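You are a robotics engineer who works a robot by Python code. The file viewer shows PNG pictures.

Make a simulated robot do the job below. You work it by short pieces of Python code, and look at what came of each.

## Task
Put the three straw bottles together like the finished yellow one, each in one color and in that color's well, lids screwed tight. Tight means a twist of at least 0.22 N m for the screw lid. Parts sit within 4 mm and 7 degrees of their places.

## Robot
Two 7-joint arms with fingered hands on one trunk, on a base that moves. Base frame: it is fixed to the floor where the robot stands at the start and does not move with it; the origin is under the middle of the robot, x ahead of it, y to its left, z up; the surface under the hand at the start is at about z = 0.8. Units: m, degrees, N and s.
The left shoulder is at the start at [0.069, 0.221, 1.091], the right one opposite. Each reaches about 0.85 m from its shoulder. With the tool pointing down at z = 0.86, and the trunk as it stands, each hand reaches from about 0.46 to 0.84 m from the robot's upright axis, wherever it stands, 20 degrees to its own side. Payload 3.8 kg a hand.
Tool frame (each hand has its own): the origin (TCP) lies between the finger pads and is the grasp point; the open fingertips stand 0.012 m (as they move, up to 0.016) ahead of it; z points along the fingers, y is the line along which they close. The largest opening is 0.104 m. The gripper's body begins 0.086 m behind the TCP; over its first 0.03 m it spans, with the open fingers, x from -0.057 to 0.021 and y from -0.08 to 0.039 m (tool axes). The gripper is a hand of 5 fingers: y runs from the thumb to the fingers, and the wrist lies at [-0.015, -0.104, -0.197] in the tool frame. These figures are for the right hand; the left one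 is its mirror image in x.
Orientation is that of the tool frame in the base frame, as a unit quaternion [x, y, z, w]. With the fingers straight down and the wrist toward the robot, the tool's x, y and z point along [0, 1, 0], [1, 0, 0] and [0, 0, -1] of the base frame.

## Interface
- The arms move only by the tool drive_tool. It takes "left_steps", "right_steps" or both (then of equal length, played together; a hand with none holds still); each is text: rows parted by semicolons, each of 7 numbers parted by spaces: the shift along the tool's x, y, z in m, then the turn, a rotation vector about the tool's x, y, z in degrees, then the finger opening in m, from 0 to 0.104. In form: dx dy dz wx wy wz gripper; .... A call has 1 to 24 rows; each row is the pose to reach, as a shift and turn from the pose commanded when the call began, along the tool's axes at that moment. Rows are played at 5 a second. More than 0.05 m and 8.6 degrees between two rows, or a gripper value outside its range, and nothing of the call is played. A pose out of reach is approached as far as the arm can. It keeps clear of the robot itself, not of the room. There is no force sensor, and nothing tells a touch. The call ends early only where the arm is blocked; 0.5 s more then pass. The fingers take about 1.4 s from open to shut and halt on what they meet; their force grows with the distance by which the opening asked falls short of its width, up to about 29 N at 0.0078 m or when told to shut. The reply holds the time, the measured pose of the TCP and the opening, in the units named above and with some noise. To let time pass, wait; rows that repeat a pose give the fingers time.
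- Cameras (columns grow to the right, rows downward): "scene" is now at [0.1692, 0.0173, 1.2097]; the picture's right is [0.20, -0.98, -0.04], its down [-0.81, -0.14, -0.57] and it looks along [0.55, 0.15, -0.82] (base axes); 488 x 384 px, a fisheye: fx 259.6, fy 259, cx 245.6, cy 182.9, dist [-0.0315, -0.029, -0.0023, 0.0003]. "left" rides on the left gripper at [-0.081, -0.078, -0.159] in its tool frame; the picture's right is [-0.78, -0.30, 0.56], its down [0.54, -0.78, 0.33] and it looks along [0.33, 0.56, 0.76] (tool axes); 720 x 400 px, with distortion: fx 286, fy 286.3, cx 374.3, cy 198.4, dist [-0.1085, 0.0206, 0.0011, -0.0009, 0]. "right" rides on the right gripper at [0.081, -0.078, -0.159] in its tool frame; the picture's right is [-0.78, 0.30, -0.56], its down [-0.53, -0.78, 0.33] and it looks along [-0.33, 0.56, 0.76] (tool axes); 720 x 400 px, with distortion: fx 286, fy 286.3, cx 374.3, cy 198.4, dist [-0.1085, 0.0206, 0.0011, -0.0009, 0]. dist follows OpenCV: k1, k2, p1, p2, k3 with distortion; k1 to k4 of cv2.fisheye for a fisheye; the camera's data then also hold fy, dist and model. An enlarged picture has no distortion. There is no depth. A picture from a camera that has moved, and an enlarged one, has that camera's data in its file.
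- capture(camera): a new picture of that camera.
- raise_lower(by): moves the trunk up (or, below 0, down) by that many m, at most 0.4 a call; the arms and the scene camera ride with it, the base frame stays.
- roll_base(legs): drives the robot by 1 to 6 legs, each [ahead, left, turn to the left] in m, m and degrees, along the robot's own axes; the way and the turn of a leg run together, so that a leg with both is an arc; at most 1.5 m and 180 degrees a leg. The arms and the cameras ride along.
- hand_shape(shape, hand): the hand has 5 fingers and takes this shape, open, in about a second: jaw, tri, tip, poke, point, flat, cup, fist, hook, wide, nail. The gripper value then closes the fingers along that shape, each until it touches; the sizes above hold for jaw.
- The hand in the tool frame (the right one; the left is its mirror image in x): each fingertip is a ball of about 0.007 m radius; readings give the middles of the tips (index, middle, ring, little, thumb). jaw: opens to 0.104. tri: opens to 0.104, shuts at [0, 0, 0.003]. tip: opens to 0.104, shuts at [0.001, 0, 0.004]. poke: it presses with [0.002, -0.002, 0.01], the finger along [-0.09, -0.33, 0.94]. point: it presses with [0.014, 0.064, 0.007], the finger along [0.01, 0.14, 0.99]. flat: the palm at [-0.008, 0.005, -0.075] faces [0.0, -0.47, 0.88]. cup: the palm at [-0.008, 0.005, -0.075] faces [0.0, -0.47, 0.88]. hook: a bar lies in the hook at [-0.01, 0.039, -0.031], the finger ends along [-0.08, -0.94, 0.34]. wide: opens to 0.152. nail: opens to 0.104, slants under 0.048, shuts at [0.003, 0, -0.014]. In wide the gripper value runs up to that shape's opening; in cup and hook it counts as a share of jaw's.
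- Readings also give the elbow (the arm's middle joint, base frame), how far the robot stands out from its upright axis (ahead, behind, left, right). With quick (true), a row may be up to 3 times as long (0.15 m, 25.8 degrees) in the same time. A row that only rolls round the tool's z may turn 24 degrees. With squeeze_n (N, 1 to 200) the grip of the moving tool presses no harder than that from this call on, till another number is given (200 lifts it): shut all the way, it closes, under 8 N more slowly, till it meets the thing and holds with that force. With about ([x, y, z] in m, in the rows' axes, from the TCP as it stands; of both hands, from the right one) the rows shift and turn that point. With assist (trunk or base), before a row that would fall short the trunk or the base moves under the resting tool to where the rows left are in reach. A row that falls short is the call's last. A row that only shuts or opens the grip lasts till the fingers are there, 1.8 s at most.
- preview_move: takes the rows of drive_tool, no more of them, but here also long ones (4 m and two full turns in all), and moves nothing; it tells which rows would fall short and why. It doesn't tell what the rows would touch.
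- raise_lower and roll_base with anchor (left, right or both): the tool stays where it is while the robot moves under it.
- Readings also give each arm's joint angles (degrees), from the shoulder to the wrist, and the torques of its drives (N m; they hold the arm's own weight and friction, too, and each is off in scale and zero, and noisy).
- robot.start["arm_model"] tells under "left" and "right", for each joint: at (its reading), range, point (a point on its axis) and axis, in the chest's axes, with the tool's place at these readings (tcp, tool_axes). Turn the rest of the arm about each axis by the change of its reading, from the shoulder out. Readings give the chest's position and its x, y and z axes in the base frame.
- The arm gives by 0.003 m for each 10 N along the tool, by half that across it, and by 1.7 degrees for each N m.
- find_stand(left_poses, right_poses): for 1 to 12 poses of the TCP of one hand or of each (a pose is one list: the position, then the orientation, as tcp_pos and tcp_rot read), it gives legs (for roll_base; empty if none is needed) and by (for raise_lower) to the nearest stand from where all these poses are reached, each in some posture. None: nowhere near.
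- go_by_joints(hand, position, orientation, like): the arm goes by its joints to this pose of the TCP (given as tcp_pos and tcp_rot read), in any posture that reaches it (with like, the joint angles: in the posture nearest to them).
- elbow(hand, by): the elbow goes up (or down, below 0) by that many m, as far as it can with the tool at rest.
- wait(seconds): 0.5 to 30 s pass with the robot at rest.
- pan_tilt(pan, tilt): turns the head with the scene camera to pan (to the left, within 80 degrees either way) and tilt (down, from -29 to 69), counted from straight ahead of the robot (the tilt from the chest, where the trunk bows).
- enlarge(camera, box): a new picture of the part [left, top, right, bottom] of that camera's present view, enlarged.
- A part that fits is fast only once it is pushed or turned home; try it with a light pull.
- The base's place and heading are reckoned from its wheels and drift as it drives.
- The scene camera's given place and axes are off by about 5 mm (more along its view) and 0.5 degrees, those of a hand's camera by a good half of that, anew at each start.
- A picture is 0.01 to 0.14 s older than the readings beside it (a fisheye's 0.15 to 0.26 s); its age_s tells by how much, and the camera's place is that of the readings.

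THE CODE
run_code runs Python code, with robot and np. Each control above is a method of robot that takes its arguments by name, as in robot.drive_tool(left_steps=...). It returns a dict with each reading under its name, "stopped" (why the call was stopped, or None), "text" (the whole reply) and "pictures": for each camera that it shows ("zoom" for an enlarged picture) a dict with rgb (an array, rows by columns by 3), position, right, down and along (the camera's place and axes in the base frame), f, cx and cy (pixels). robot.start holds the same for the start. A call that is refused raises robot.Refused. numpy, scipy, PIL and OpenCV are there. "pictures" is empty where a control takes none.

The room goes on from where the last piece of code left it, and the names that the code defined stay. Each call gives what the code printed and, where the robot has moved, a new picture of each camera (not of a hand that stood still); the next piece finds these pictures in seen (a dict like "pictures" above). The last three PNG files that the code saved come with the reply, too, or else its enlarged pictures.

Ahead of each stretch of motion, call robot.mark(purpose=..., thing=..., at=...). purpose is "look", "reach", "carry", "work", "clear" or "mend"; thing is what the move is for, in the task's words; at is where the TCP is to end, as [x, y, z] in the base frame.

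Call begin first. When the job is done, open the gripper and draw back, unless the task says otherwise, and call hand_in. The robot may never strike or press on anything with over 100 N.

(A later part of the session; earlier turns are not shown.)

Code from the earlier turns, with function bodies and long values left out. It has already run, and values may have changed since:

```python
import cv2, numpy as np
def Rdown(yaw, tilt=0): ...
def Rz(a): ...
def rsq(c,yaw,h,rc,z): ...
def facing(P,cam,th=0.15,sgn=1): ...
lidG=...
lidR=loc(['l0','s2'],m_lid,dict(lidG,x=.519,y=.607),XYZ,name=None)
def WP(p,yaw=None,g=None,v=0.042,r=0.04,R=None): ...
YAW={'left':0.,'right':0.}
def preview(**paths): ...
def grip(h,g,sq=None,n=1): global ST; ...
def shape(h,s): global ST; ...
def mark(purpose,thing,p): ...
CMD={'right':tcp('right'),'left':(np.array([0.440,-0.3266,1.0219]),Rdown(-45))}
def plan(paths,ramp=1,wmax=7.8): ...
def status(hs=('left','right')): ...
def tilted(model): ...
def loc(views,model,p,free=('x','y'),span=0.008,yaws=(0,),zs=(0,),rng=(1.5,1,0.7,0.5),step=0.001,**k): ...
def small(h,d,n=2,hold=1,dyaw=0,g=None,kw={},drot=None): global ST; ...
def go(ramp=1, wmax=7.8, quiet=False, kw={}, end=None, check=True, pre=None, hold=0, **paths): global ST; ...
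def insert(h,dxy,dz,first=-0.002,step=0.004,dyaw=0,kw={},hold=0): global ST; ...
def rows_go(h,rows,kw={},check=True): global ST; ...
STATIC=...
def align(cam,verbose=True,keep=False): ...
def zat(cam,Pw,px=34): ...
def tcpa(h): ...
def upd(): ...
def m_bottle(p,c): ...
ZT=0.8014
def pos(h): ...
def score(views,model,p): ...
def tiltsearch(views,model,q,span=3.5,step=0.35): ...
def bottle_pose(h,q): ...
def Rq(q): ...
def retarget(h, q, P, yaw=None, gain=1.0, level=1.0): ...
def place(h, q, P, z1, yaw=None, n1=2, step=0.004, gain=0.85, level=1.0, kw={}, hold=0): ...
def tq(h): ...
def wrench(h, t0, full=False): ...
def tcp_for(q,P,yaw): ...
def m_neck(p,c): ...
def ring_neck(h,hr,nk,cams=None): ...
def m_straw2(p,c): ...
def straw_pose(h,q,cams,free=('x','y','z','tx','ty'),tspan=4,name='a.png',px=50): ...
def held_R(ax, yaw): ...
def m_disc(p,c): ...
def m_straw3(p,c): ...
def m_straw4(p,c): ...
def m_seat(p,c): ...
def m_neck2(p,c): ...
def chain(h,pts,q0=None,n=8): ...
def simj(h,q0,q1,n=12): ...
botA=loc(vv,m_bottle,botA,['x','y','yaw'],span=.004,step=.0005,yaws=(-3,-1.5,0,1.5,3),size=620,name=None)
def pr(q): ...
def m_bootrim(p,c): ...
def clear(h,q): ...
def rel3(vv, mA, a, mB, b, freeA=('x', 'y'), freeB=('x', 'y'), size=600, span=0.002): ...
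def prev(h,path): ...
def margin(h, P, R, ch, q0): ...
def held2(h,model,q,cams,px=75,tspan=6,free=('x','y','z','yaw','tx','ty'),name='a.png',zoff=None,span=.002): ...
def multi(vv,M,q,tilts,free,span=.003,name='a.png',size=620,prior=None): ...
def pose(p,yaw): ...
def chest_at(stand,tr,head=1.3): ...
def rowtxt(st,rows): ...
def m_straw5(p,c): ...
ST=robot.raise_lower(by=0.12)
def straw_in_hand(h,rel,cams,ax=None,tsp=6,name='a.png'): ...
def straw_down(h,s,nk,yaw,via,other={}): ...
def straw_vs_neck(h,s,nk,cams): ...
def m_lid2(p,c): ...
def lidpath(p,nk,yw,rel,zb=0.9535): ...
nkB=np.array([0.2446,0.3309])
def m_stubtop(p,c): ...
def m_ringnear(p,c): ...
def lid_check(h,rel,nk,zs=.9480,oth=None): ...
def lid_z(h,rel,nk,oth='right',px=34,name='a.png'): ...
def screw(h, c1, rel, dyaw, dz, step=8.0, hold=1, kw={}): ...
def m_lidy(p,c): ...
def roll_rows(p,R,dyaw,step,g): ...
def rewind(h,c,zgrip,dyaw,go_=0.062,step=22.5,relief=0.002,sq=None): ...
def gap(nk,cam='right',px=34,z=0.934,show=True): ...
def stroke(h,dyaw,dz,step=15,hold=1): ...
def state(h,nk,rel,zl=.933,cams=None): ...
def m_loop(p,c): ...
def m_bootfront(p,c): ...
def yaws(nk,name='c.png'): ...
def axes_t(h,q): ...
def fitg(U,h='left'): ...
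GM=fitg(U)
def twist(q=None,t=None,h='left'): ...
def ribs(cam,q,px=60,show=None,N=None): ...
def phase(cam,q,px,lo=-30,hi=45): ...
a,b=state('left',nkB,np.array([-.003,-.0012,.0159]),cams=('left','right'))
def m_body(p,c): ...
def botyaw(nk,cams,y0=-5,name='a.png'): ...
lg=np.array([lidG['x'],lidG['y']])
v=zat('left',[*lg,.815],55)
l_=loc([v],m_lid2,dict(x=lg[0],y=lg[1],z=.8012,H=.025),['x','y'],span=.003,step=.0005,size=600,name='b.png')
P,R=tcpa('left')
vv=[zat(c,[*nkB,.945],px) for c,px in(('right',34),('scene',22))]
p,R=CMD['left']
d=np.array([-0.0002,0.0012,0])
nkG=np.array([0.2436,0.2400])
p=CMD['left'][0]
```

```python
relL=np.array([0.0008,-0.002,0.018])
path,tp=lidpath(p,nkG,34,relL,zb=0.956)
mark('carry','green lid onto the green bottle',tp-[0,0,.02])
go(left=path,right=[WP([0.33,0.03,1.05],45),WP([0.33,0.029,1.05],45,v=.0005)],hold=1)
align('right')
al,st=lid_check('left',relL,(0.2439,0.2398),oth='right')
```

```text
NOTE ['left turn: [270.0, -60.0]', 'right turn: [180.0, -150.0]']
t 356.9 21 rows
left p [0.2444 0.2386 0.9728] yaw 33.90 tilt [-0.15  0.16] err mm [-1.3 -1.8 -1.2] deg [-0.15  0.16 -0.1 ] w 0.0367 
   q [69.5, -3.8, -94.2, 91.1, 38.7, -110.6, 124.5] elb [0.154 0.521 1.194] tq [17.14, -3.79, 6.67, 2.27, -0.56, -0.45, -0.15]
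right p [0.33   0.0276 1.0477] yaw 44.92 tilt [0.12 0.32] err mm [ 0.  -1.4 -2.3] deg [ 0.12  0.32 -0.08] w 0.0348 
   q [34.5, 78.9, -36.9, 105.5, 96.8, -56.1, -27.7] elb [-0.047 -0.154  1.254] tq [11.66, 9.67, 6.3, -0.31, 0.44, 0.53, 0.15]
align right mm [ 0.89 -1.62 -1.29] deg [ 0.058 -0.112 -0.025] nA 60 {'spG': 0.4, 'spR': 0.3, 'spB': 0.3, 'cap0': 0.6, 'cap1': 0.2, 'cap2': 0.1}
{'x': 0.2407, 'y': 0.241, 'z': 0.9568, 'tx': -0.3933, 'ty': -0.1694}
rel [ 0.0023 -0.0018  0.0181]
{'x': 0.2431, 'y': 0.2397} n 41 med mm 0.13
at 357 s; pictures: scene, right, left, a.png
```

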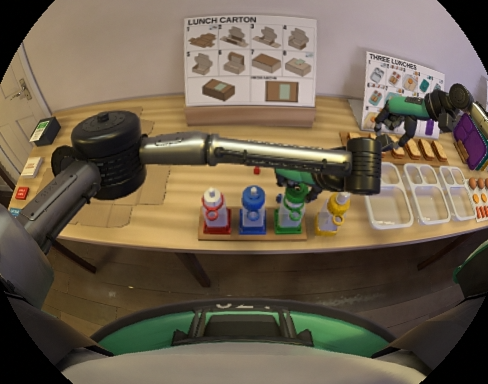

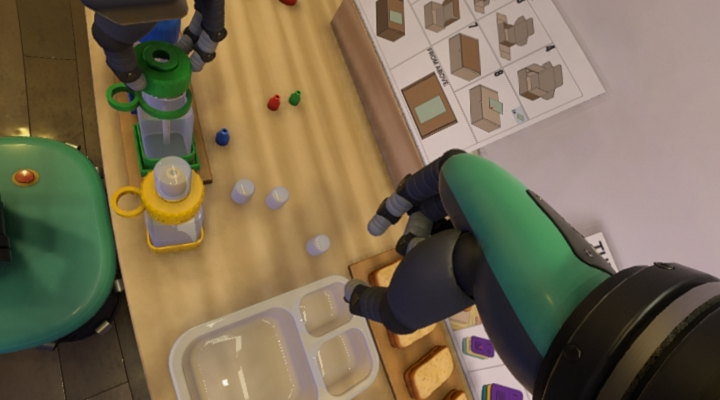

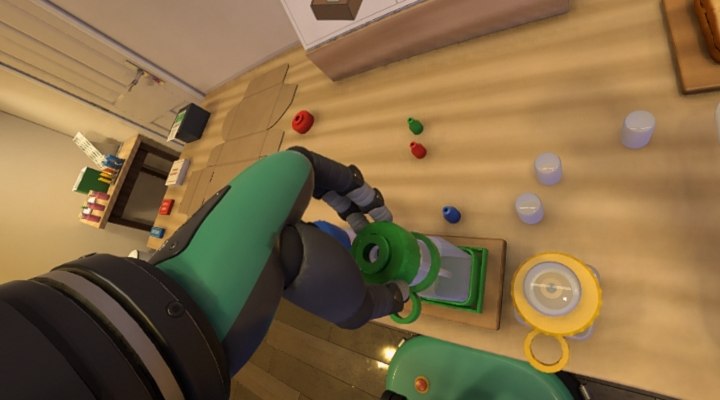

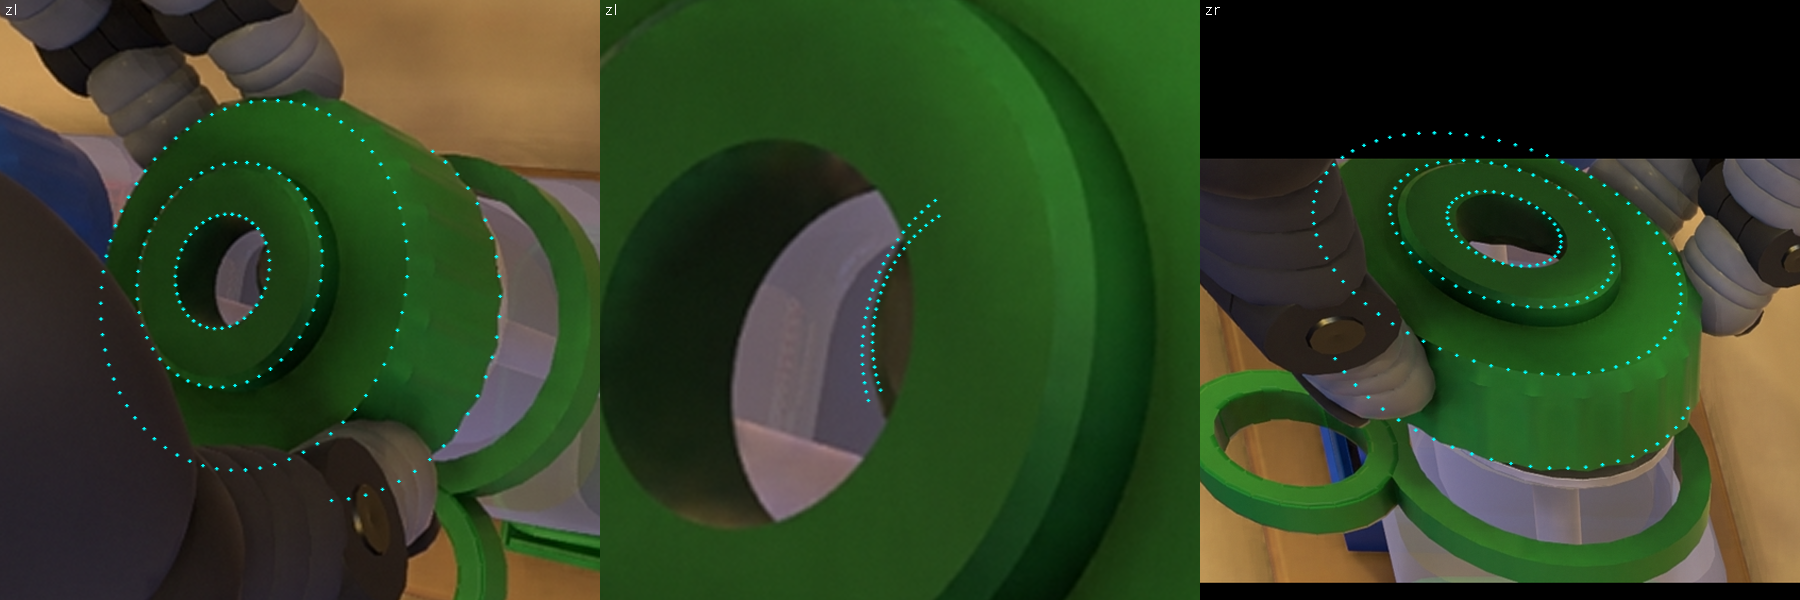

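```python
relL=np.array([0.0023,-0.0018,0.0181])
small('left',(0.0021,-0.0013,-0.0035),n=2,hold=1)
al,st=lid_check('left',relL,(0.2433,0.2395),oth='right')
```

```text
NOTE ['left turn: [250.0, -60.0]']
t 357.6 read [0.2468 0.2379 0.9699]
left p [0.2461 0.2386 0.9698] yaw 33.82 tilt [0.04 0.1 ] err mm [-1.7 -0.5 -0.7] deg [ 0.04  0.1  -0.18] w 0.0367 
   q [69.2, -4.1, -94.5, 90.3, 38.3, -110.0, 124.3] elb [0.157 0.521 1.192] tq [16.82, -3.75, 6.55, 2.05, -0.44, -0.33, -0.12]
{'x': 0.2425, 'y': 0.2399, 'z': 0.9532, 'tx': -0.4423, 'ty': -0.2073}
rel [ 0.0023 -0.0017  0.0182]
{'x': 0.2434, 'y': 0.2394} n 50 med mm 0.08
at 358 s; pictures: scene, left, a.png
```

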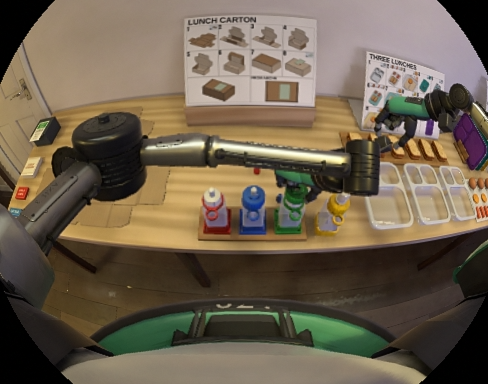

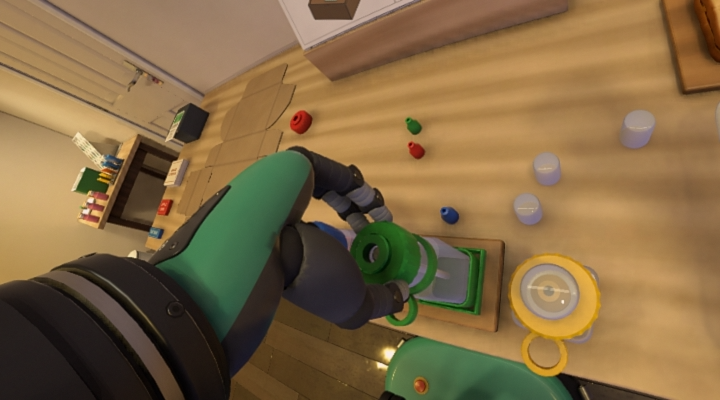

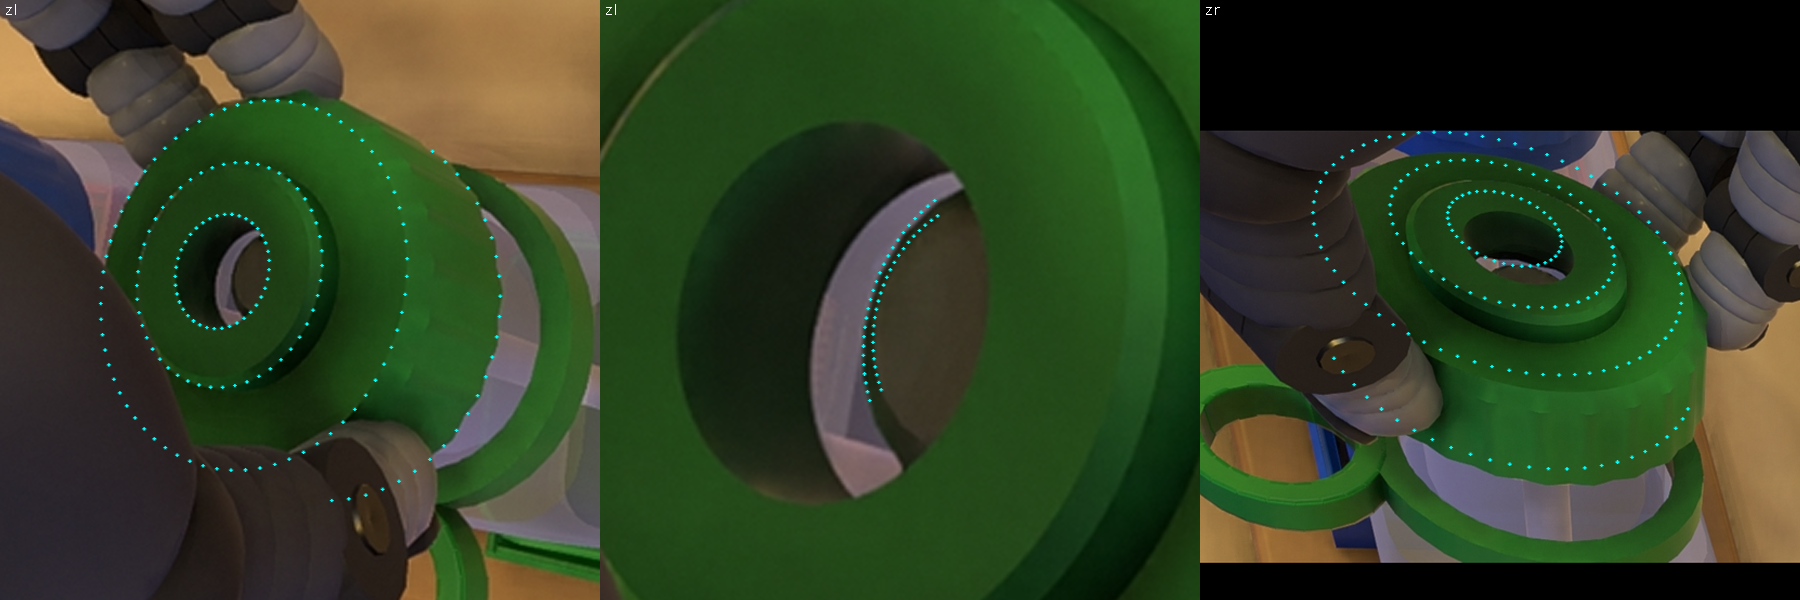

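```python
t0=tq('left')
insert('left',(0.0005,-0.0002),-0.0200,first=-0.003,step=0.0045)
wrench('left',t0)
al=lid_z('left',relL,nkG)
```

```text
NOTE ['left turn: [110.0, -60.0]']
t 359.0 read [0.2472 0.2377 0.9522]
left p [0.2484 0.237  0.9518] yaw 33.75 tilt [-0.24  0.17] err mm [ 0.1 -1.9  1.3] deg [-0.24  0.17 -0.25] w 0.0381 
   q [67.7, -4.4, -95.7, 88.3, 36.9, -107.9, 124.3] elb [0.15  0.521 1.186] tq [12.97, -2.87, 4.63, 1.29, 0.01, 0.0, -0.15]
F [ 0.5 -0.1 -7.5] M [ 0.02 -0.09  0.  ]
{'x': 0.2441, 'y': 0.2402, 'z': 0.9371, 'tx': 0.3228, 'ty': -0.3232}
rel [ 0.0034 -0.0013  0.0173]
right 0.2447 0.2399
at 359 s; pictures: scene, left, a.png
```

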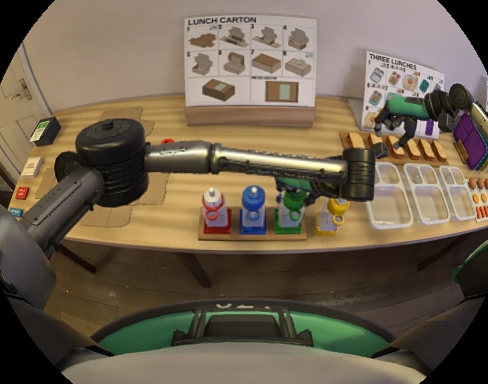

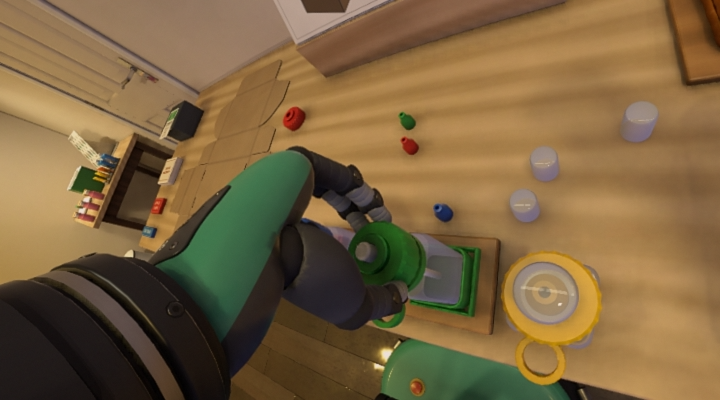

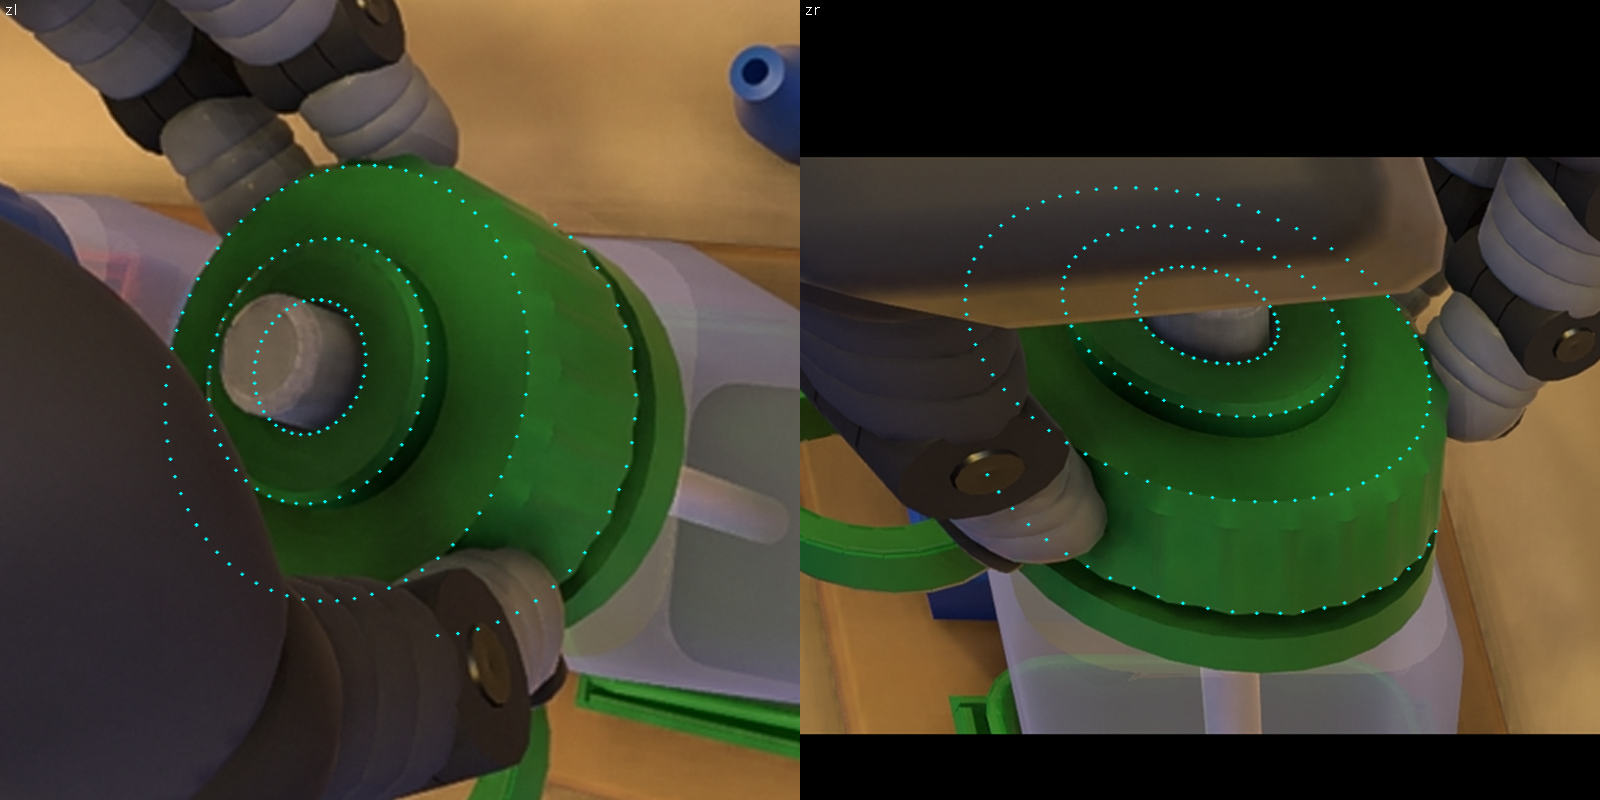

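```python
relL=np.array([0.0034,-0.0013,0.0173]);p,R=CMD['left'];c0=p+R@relL;print(c0)
for dy in (-240,-225,-200,-150):
    rows=[(c0+[0,0,-.001*k/22]-Rz(np.radians(dy*k/22))@R@relL,Rz(np.radians(dy*k/22))@R,0) for k in range(1,23)]
    print(dy,robot.preview_move(left_steps=rowtxt(CMD['left'],rows))['text'].split('\n')[0][:220])
```

```text
[0.2453 0.241  0.9332]
-240 every row is in reach
-225 every row is in reach
-200 every row is in reach
-150 every row is in reach
at 359 s; pictures: scene
```

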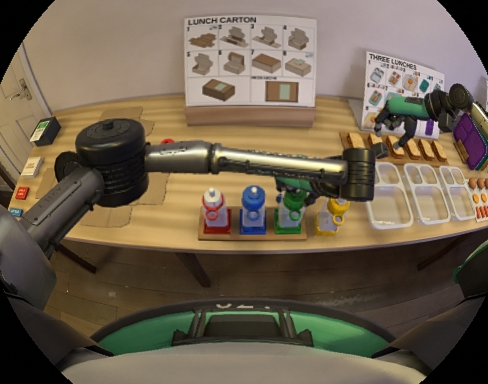

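```python
mark('work','green lid',CMD['left'][0])
screw('left',(0.2450,0.2412),relL,-238,-0.001,step=8.3)
twist()
al=lid_z('left',relL,nkG)
```

```text
NOTE ['left turn: [120.0, 0.0]']
t 362.9 read [0.2418 0.2393 0.952 ]
left p [0.2412 0.2393 0.9525] yaw -89.03 tilt [ 0.07 -0.22] err mm [-0.4 -0.6  2.5] deg [ 0.07 -0.22  0.07] w 0.038 
   q [85.6, 18.5, -109.4, 96.1, 92.5, -33.5, -16.6] elb [0.169 0.637 1.266] tq [16.85, 0.01, 5.75, -0.18, -0.14, 0.2, -0.18]
  NOTE ['left turn: [20.0, -300.0]']
t 366.3 read [0.2454 0.2437 0.9507]
left p [0.2455 0.2443 0.9512] yaw 156.25 tilt [-0.15  0.12] err mm [ 0.3 -0.5  1.7] deg [-0.15  0.12  0.25] w 0.0373 
   q [76.2, -20.6, -100.3, 35.7, 106.3, -106.8, -145.7] elb [0.138 0.442 1.231] tq [17.72, -3.38, 3.64, 0.18, 0.13, 0.0, -0.31]
M wrist (tool) [0.51 0.08 0.26] twist 0.26 side force 0.4 N cond 1.3
{'x': 0.2449, 'y': 0.2406, 'z': 0.9351, 'tx': 0.5759, 'ty': 0.1376}
rel [ 0.0034 -0.0018  0.0168]
right 0.2450 0.2400
at 366 s; pictures: scene, left, a.png
```

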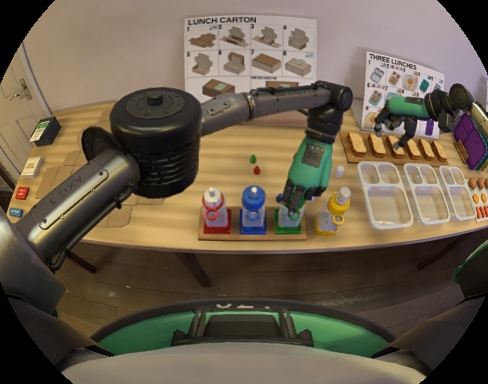

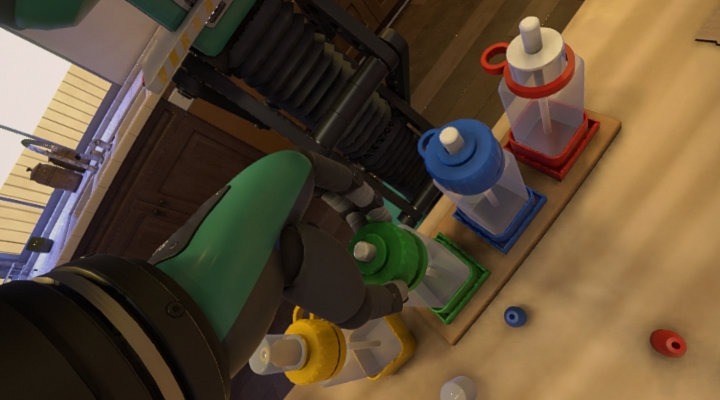

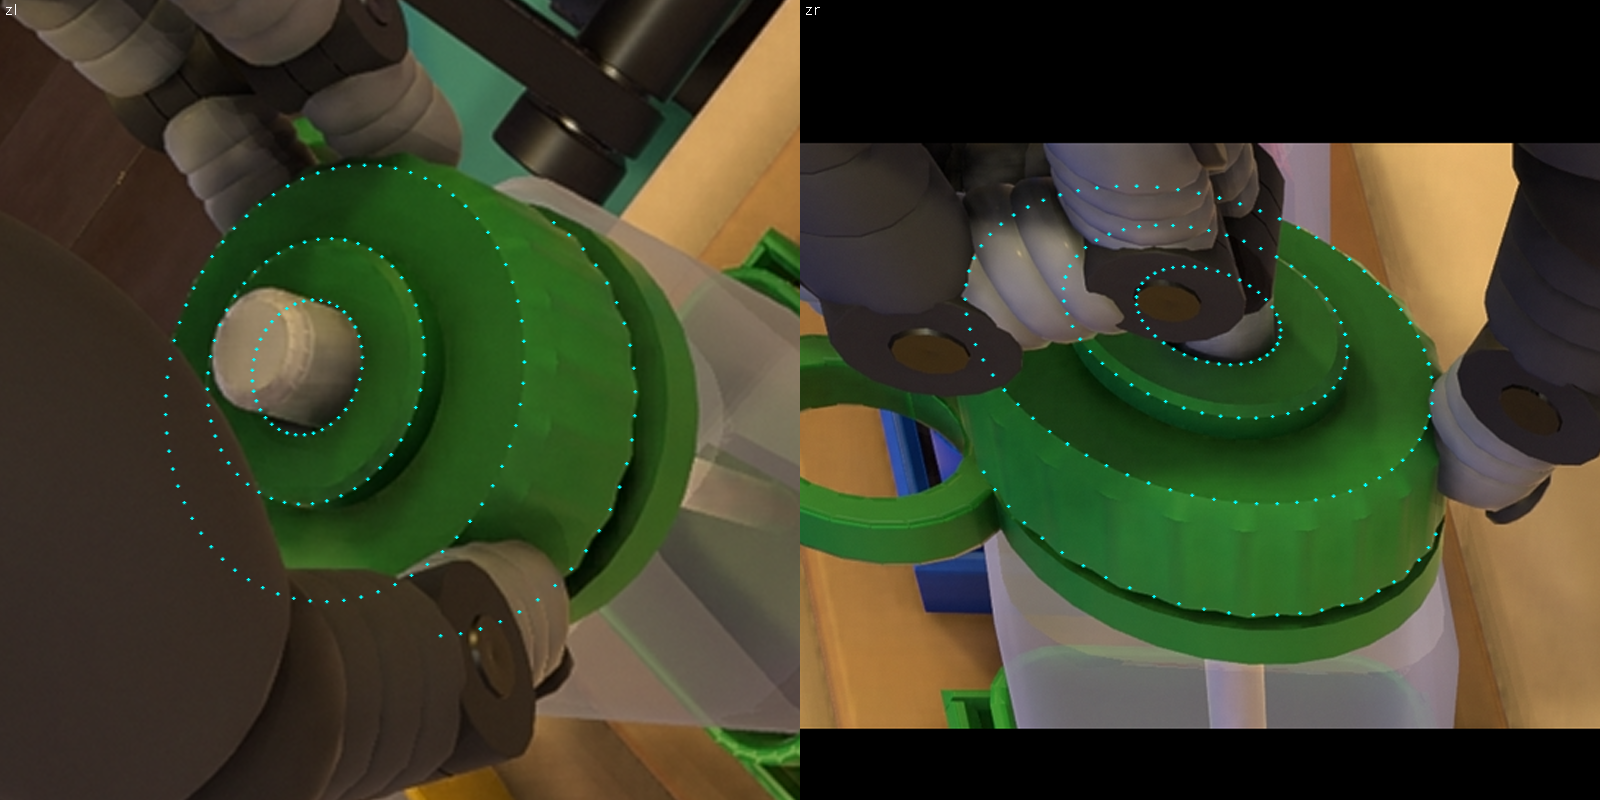

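```python
YAW['left']=-204;p,R=CMD['left'];lr=np.array([lidR['x'],lidR['y']]);cG=np.array([0.2440,0.2405])
pathL=[WP(p+[0,0,.07],-200,v=.022,r=.02),WP([0.30,0.40,1.04],-125,r=.06),WP([0.46,0.57,1.0],-40,r=.06),WP([*lr,0.92],-10,r=.03),WP([*lr,0.855],-10,v=.02)]
pathR=[WP([0.33,0.04,1.05],130,g=0.064,r=.02),WP([0.30,0.17,1.04],205,g=0.064,r=.04),WP([*cG,1.02],243,g=0.064,r=.02),WP([*cG,0.9515],243,g=0.064,v=.02)]
t=preview(left=pathL,right=pathR)
def sep(o):
    out=[]
    for a_,b_ in zip(o['right'][1],o['left'][1]):
        K=np.array([[0,0,0],[0,-.02,-.08],[-.015,-.104,-.197],[.081,-.078,-.159]]);A=a_[0]+K@a_[1].T;B=b_[0]+(K*[-1,1,1])@b_[1].T
        out.append(np.linalg.norm(A[:,None]-B[None],axis=2).min())
    return np.round(out,2)
print(sep(plan(dict(left=pathL,right=pathR))))
```

```text
left 31 rows
right 31 rows
every row is in reach
left fingertips at the last pose, as now bent (base frame): [[0.537, 0.593, 0.851], [0.543, 0.61, 0.852], [0.517, 0.631, 0.92], [0.517, 0.643, 0.926], [0.488, 0.611, 0.852]]
right fingertips at the last pose, as now bent (base frame): [[0.236, 0.217, 0.948], [0.24, 0.245, 0.999], [0.228, 0.256, 1.008], [0.219, 0.262, 1.014], [0.258, 0.261, 0.949]]
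[0.18 0.19 0.19 0.22 0.25 0.27 0.28 0.29 0.3  0.32 0.33 0.34 0.35 0.35 0.36 0.36 0.36 0.37 0.38 0.38 0.38 0.35 0.32 0.3  0.28 0.27 0.27 0.28 0.28 0.28 0.28]
at 366 s; pictures: scene
```

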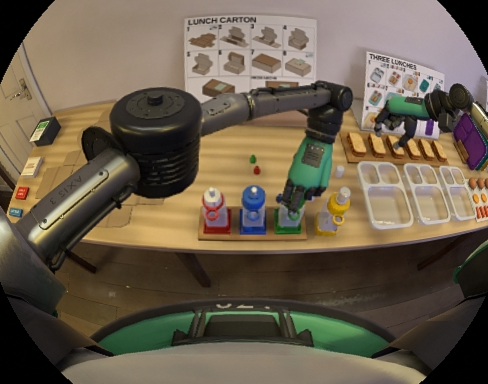

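```python
shape('right','tri')
mark('reach','green lid',[*cG,0.9515])
go(left=pathL,right=pathR,pre={'left':0.064},hold=1)
for c in ('right','scene','left'):align(c)
P,R=tcpa('right');v=zat('right',[*cG,.945],75)
a=multi([v],tilted(m_lid2),dict(x=cG[0],y=cG[1],z=.935,H=.025),[(0,0)],['x','y','z'],prior=dict(z=.001),size=600);pr({k:a[k] for k in'xyz'});print(P,(np.array([a['x'],a['y'],a['z']])-P)@R)
print(ST['right_fingertips'])
```

```text
tri 0.1018 [[0.0081, 0.0587, 0.0032], [-0.0082, 0.0566, 0.0048], [-0.025, -0.0075, -0.0562], [-0.036, -0.0081, -0.062], [-0.0003, -0.0591, 0.0024]]
  NOTE ['left turn: [110.0, -210.0]', 'right turn: [270.0, -60.0]']
  NOTE ['left turn: [0.0, 0.0]', 'right turn: [170.0, 0.0]']
t 375.8 33 rows
left p [0.5145 0.6043 0.8561] yaw -10.16 tilt [0.39 0.04] err mm [ 0.5 -2.   1.1] deg [ 0.39  0.04 -0.16] w 0.0638 
   q [67.4, 31.6, -94.2, 48.2, 75.2, -27.9, 15.1] elb [0.126 0.698 1.197] tq [23.93, 2.32, 5.22, 0.29, -0.19, 0.78, 0.0]
right p [0.2462 0.2414 0.9509] yaw 242.63 tilt [0.3 0.2] err mm [ 2.2  0.9 -0.6] deg [ 0.29  0.2  -0.37] w 0.0644 
   q [90.7, 18.6, -115.7, 92.9, 96.1, -100.4, -168.6] elb [0.177 0.062 1.289] tq [17.37, 0.39, 4.43, -1.77, 0.17, -0.74, 0.15]
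align right mm [2.45 0.15 1.07] deg [ 0.094  0.049 -0.015] nA 0 {'spR': 0.2, 'spB': 0.4, 'yel2': 0.3, 'cap0': 0.2, 'cap1': 0.1, 'cap2': 0.0}
align scene mm [-0.05 -0.69  0.6 ] deg [-0.039 -0.085 -0.097] nA 77 {'spG': 0.2, 'spR': 0.2, 'spB': 0.2, 'lidR': 0.6, 'yel2': 0.4, 'cap0': 0.8, 'cap1': 5.0, 'cap2': 4.1}
align left mm [-0.55  1.01 -0.17] deg [-0.036 -0.018  0.007] nA 0 {'lidR': 0.1}
{'x': 0.2448, 'y': 0.2412, 'z': 0.9354}
[0.2434 0.2411 0.9516] [ 0.0013 -0.0007  0.0161]
[[0.0089, 0.0391, 0.0037], [-0.0087, 0.0392, 0.0037], [-0.0243, -0.0074, -0.0544], [-0.036, -0.0081, -0.062], [0.0002, -0.0395, 0.0027]]
at 376 s; pictures: scene, right, left, a.png
```

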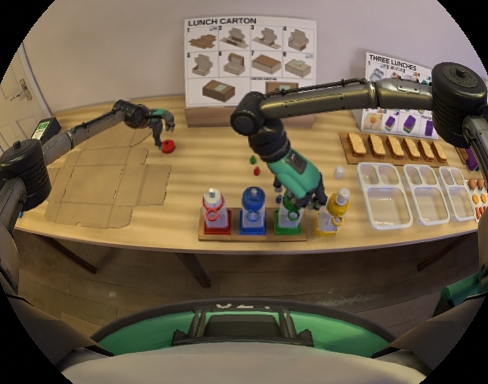

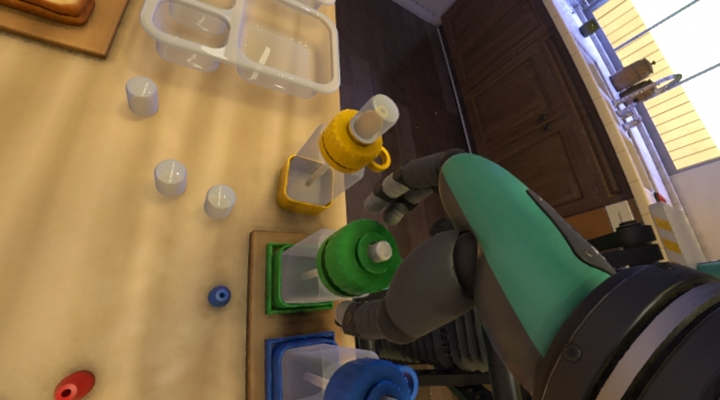

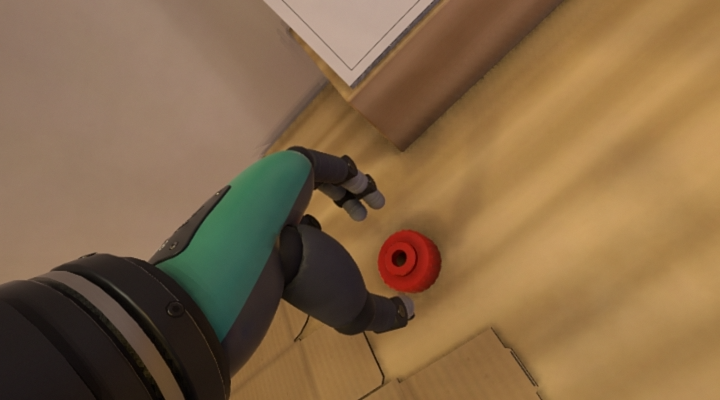

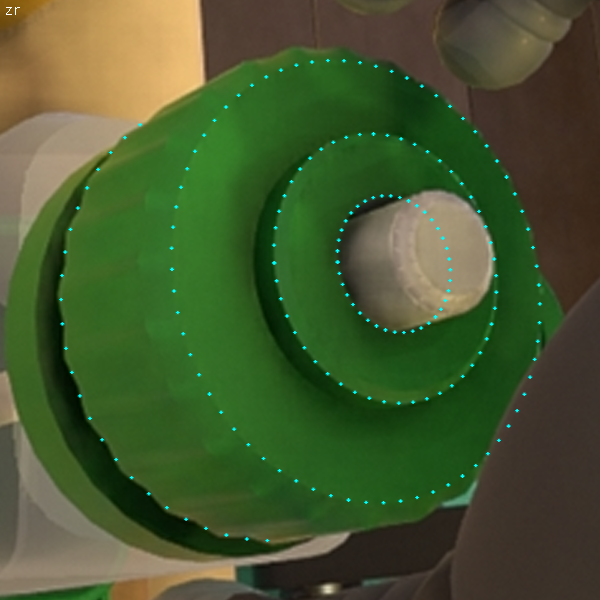

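```python
for c in ('scene','right','left'):
    r=robot.capture(camera=c)
    from PIL import Image
    Image.fromarray(r['pictures'][c]['rgb']).resize((r['pictures'][c]['rgb'].shape[1]*2,r['pictures'][c]['rgb'].shape[0]*2)).save(c+'.png')
status()
```

```text
left p [0.5145 0.6043 0.8561] yaw -10.16 tilt [0.39 0.04] err mm [ 0.5 -2.   1.1] deg [ 0.39  0.04 -0.16] w 0.0638 
   q [67.4, 31.6, -94.2, 48.2, 75.2, -27.9, 15.1] elb [0.126 0.698 1.197] tq [23.93, 2.32, 5.22, 0.29, -0.19, 0.78, 0.0]
right p [0.2462 0.2414 0.9509] yaw 242.63 tilt [0.3 0.2] err mm [ 2.2  0.9 -0.6] deg [ 0.29  0.2  -0.37] w 0.0644 
   q [90.7, 18.6, -115.7, 92.9, 96.1, -100.4, -168.6] elb [0.177 0.062 1.289] tq [17.37, 0.39, 4.43, -1.77, 0.17, -0.74, 0.15]
at 376 s; pictures: scene.png, right.png, left.png
```

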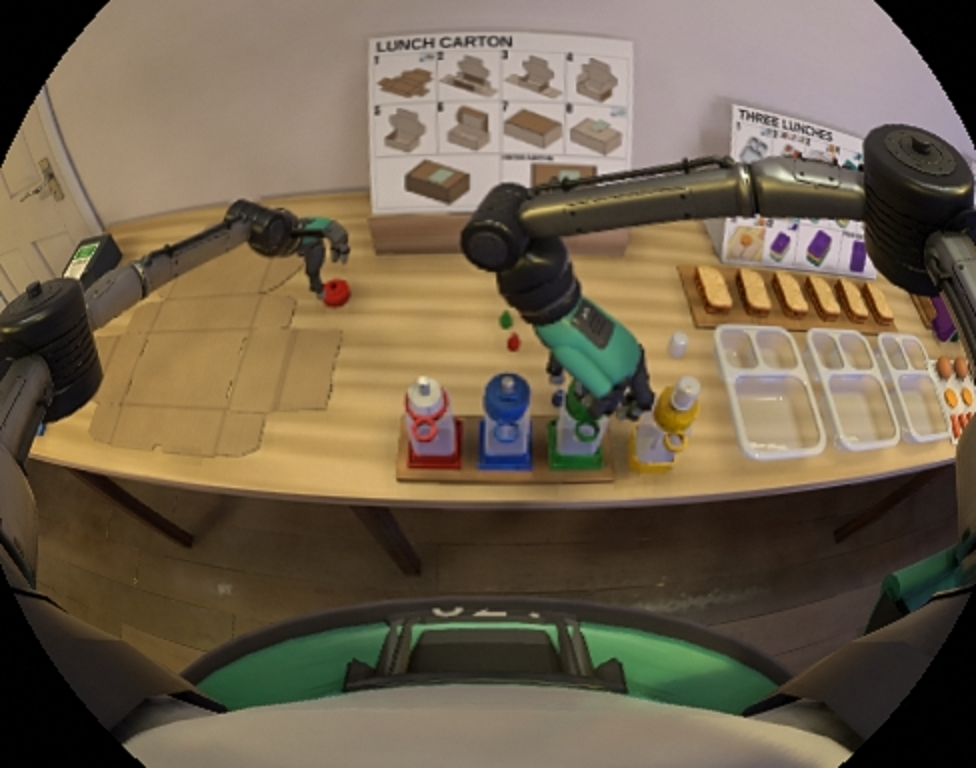

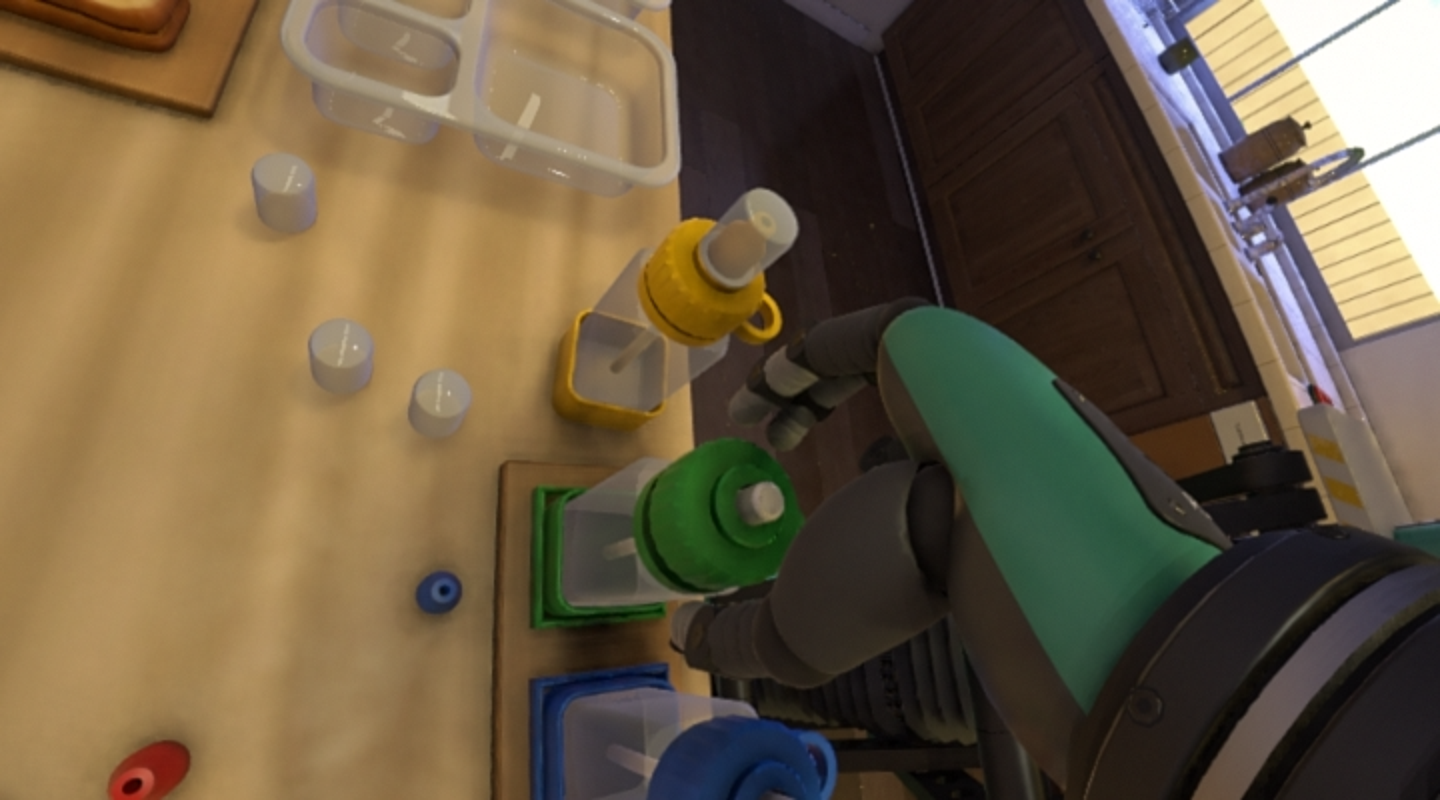

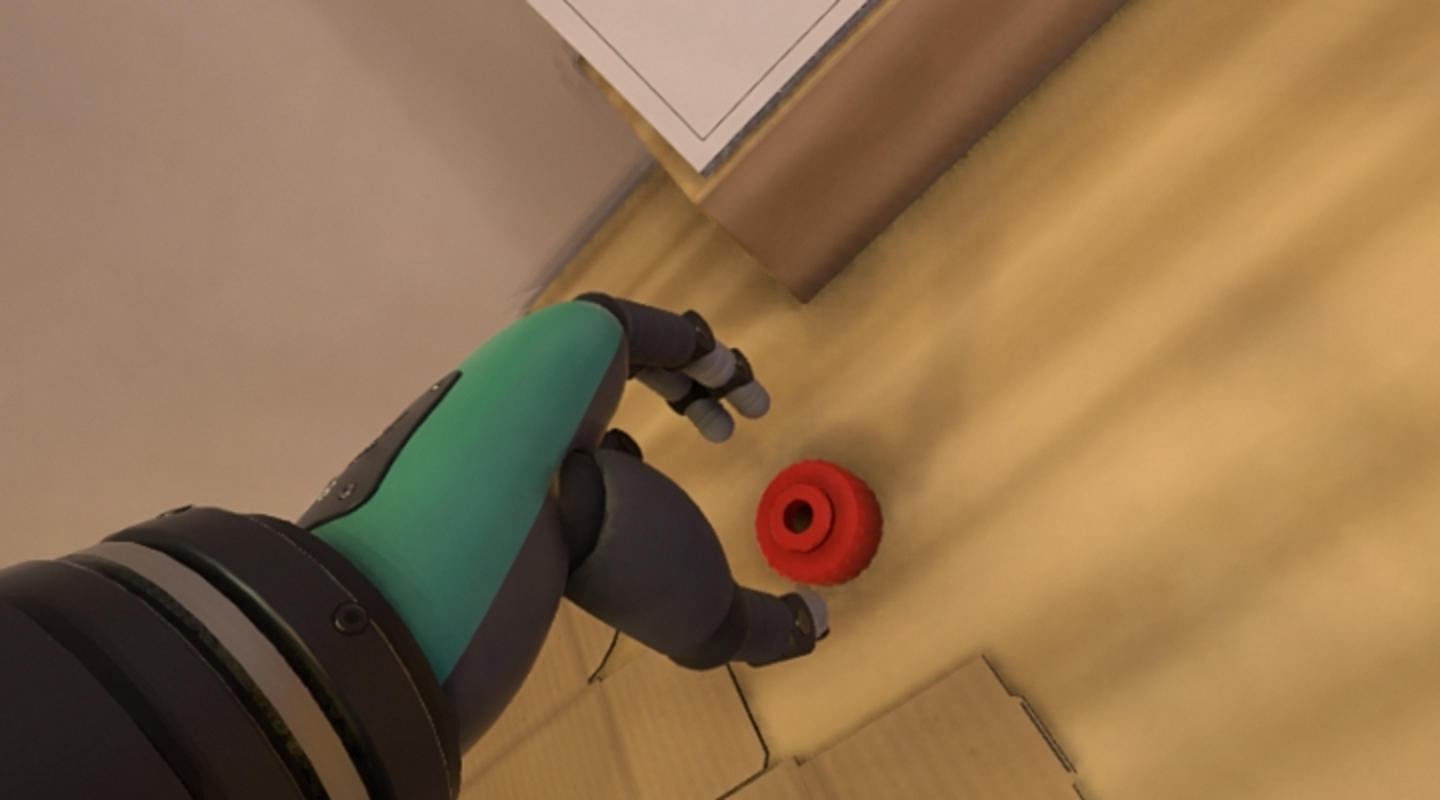

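```python
UR=[([90.7,18.6,-115.7,92.9,96.1,-100.4,-168.6],[.17,-.74,.15]),([34.5,78.9,-36.9,105.5,96.8,-56.1,-27.7],[.44,.53,.15]),([30.4,60.3,-50.6,130,49.8,-58.1,16.6],[-.13,.58,.2]),([43.3,25.6,-52.8,95.3,79.8,-84.5,-60.9],[.8,.22,.13]),([36.7,2.7,-44,62.4,-11.1,-84.3,85.1],[-.74,.08,.15]),([42.7,24.6,-40.5,54.1,72.1,-56.2,-54.2],[.5,.41,.22]),([87.5,21,-110,97.1,101.3,-103.1,-158.4],[.48,-.68,.17]),([124.6,49.8,-117.4,107.8,85.8,-53.5,42.3],[-.36,.38,.17]),([89.3,4.1,-74.6,42.2,53.6,-63.9,35.7],[-.37,.56,.2]),([15.4,64.6,-9.8,113.8,80.3,-69.5,-18],[.24,.58,.16])]
GML=GM.copy();GMR=fitg(UR,'right')
def twist(q=None,t=None,h='left'):
    G=GML if h=='left' else GMR
    q=ST[h+'_joint angles'] if q is None else q;t=tq(h)[4:] if t is None else np.array(t)
    a,r=axes_t(h,q);M=np.linalg.solve(a,t-a[:,:2]@G[:2]-G[2:]);tw=M@r/r[2]
    print('M wrist (tool)',np.round(M,2),'twist %.2f'%tw,'side force %.1f N'%(M[1]/r[2]),'cond %.1f'%np.linalg.cond(a));return tw
for q,t in UR:twist(q,t,'right')
print(ST['right_fingertips'])
p,R=CMD['right']
for dy in (-255,-270,-285,-300):
    rows=roll_rows(p+[0,0,-.003],R,dy,15,0)
    print(dy,robot.preview_move(right_steps=rowtxt(CMD['right'],rows))['text'][:400])
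```

```text
g [-0.727 -0.015  0.074 -0.069  0.177] rms [0.075 0.062 0.027]
M wrist (tool) [ 0.05  0.03 -0.05] twist -0.03 side force 0.2 N cond 1.2
M wrist (tool) [-0.02  0.1  -0.1 ] twist -0.05 side force 0.5 N cond 1.9
M wrist (tool) [ 0.03 -0.02  0.05] twist 0.05 side force -0.1 N cond 1.8
M wrist (tool) [-0.05  0.07 -0.1 ] twist -0.07 side force 0.4 N cond 1.1
M wrist (tool) [-0.1   0.06 -0.07] twist -0.04 side force 0.3 N cond 1.1
M wrist (tool) [ 0.05 -0.04  0.1 ] twist 0.08 side force -0.2 N cond 1.9
M wrist (tool) [ 0.01 -0.12  0.09] twist 0.03 side force -0.6 N cond 1.3
M wrist (tool) [ 0.04 -0.06  0.05] twist 0.02 side force -0.3 N cond 2.0
M wrist (tool) [-0.08 -0.01  0.04] twist 0.03 side force -0.0 N cond 1.6
M wrist (tool) [ 0.05 -0.02  0.  ] twist -0.00 side force -0.1 N cond 1.4
[[0.0089, 0.0391, 0.0037], [-0.0087, 0.0392, 0.0037], [-0.0243, -0.0074, -0.0544], [-0.036, -0.0081, -0.062], [0.0002, -0.0395, 0.0027]]
-255 every row is in reach
right fingertips at the last pose, as now bent (base frame): [[0.287, 0.24, 0.945], [0.283, 0.222, 0.944], [0.235, 0.216, 1.004], [0.232, 0.205, 1.011], [0.209, 0.247, 0.946]]
-270 every row is in reach
right fingertips at the last pose, as now bent (base frame): [[0.286, 0.229, 0.945], [0.278, 0.213, 0.944], [0.23, 0.22, 1.004], [0.224, 0.21, 1.011], [0.212, 0.256, 0.946]]
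-285 every row is in reach
right fingertips at the last pose, as now bent (base frame): [[0.282, 0.22, 0.944], [0.27, 0.206, 0.944], [0.225, 0.225, 1.004], [0.217, 0.217, 1.011], [0.218, 0.265, 0.946]]
-300 every row is in reach
right fingertips at the last pose, as now bent (base frame): [[0.276, 0.211, 0.944], [0.261, 0.201, 0.944], [0.222, 0.231, 1.004], [0.213, 0.226, 1.011], [0.226, 0.272, 0.946]]
at 376 s; pictures: scene
```

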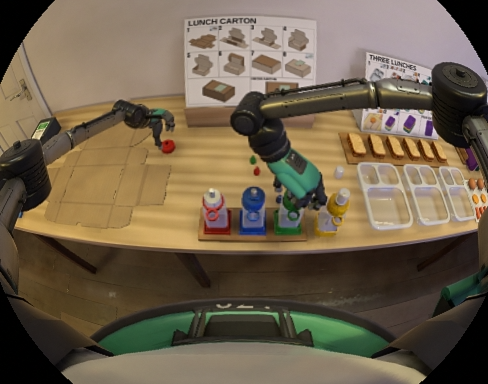

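```python
mark('work','green lid',(0.2440,0.2405,0.9485))
t0R=tq('right')
grip('right',0,sq=14)
stroke('right',-270,-0.003)
twist(h='right');print(ST['right_fingertips'])
```

```text
grip right 0.0385 None [[0.0086, 0.0259, 0.0043], [-0.0088, 0.0257, 0.004], [-0.025, -0.0071, -0.0607], [-0.0365, -0.0073, -0.0672], [-0.0001, -0.0289, 0.0026]]
  NOTE ['right turn: [60.0, -90.0]']
t 382.0 read [0.2444 0.2381 0.9485]
right p [0.2448 0.239  0.9499] yaw 333.27 tilt [ 0.12 -0.14] err mm [ 0.8 -1.5  1.4] deg [ 0.12 -0.14  0.27] w 0.0378 
   q [68.7, 43.0, -99.0, 126.9, 28.3, -97.1, 115.4] elb [ 0.105 -0.046  1.208] tq [12.95, 0.89, 4.17, 1.12, -0.3, -0.16, 0.25]
M wrist (tool) [0.36 0.12 0.01] twist 0.10 side force 0.6 N cond 1.1
[[0.0086, 0.0259, 0.0043], [-0.008, 0.026, 0.0034], [-0.0248, -0.0037, -0.0661], [-0.0362, -0.006, -0.0698], [0.0015, -0.0288, 0.0036]]
at 382 s; pictures: scene, right
```

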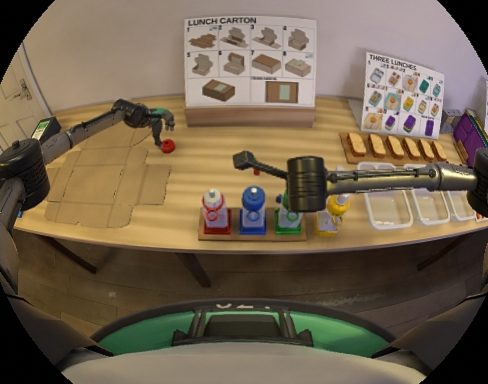

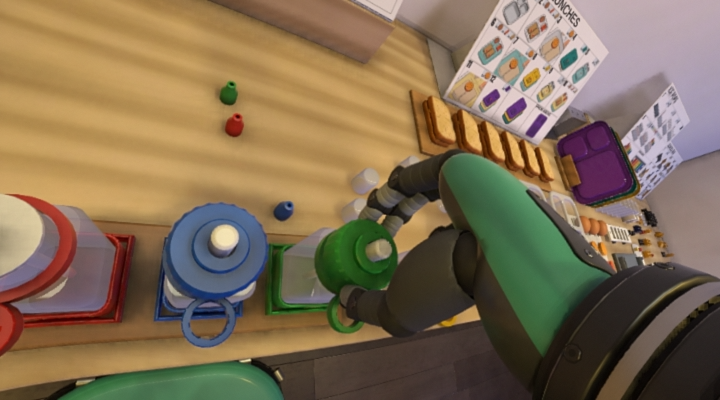

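```python
print(YAW)
NG=(0.2448,0.2410)
a,b=state('right',NG,np.array([0.0005,-0.002,0.0165]))
pr(b)
P,R=tcpa('right');print(P,(np.array([a['x'],a['y'],a['z']])-P)@R)
```

```text
{'left': np.float64(-10.0), 'right': np.float64(-27.0)}
{'x': 0.2441, 'y': 0.2419, 'z': 0.9333, 'tx': -0.4235, 'ty': -0.1865}
stub top 0.2440 0.2419 0.9696  over lid bottom 36.4 mm
{'x': 0.2438, 'y': 0.241, 'yaw': -5.3402, 'tx': -0.0875, 'ty': 0.1364} n 142 med mm 0.11
{'x': 0.2438, 'y': 0.241, 'z': 0.8165, 'H': 0.1288, 'Hs': 0.1049, 'ro': 0.0188, 'ri': 0.0157, 'h': 0.025, 'rc': 0.0093, 'yaw': -5.3402, 'hs': 0.0235, 'hb': 0.0232, 'z0': 0.032, 'tx': -0.0875, 'ty': 0.1364}
[0.2438 0.2392 0.9492] [ 0.0025 -0.001   0.0159]
at 382 s; pictures: a.png
```

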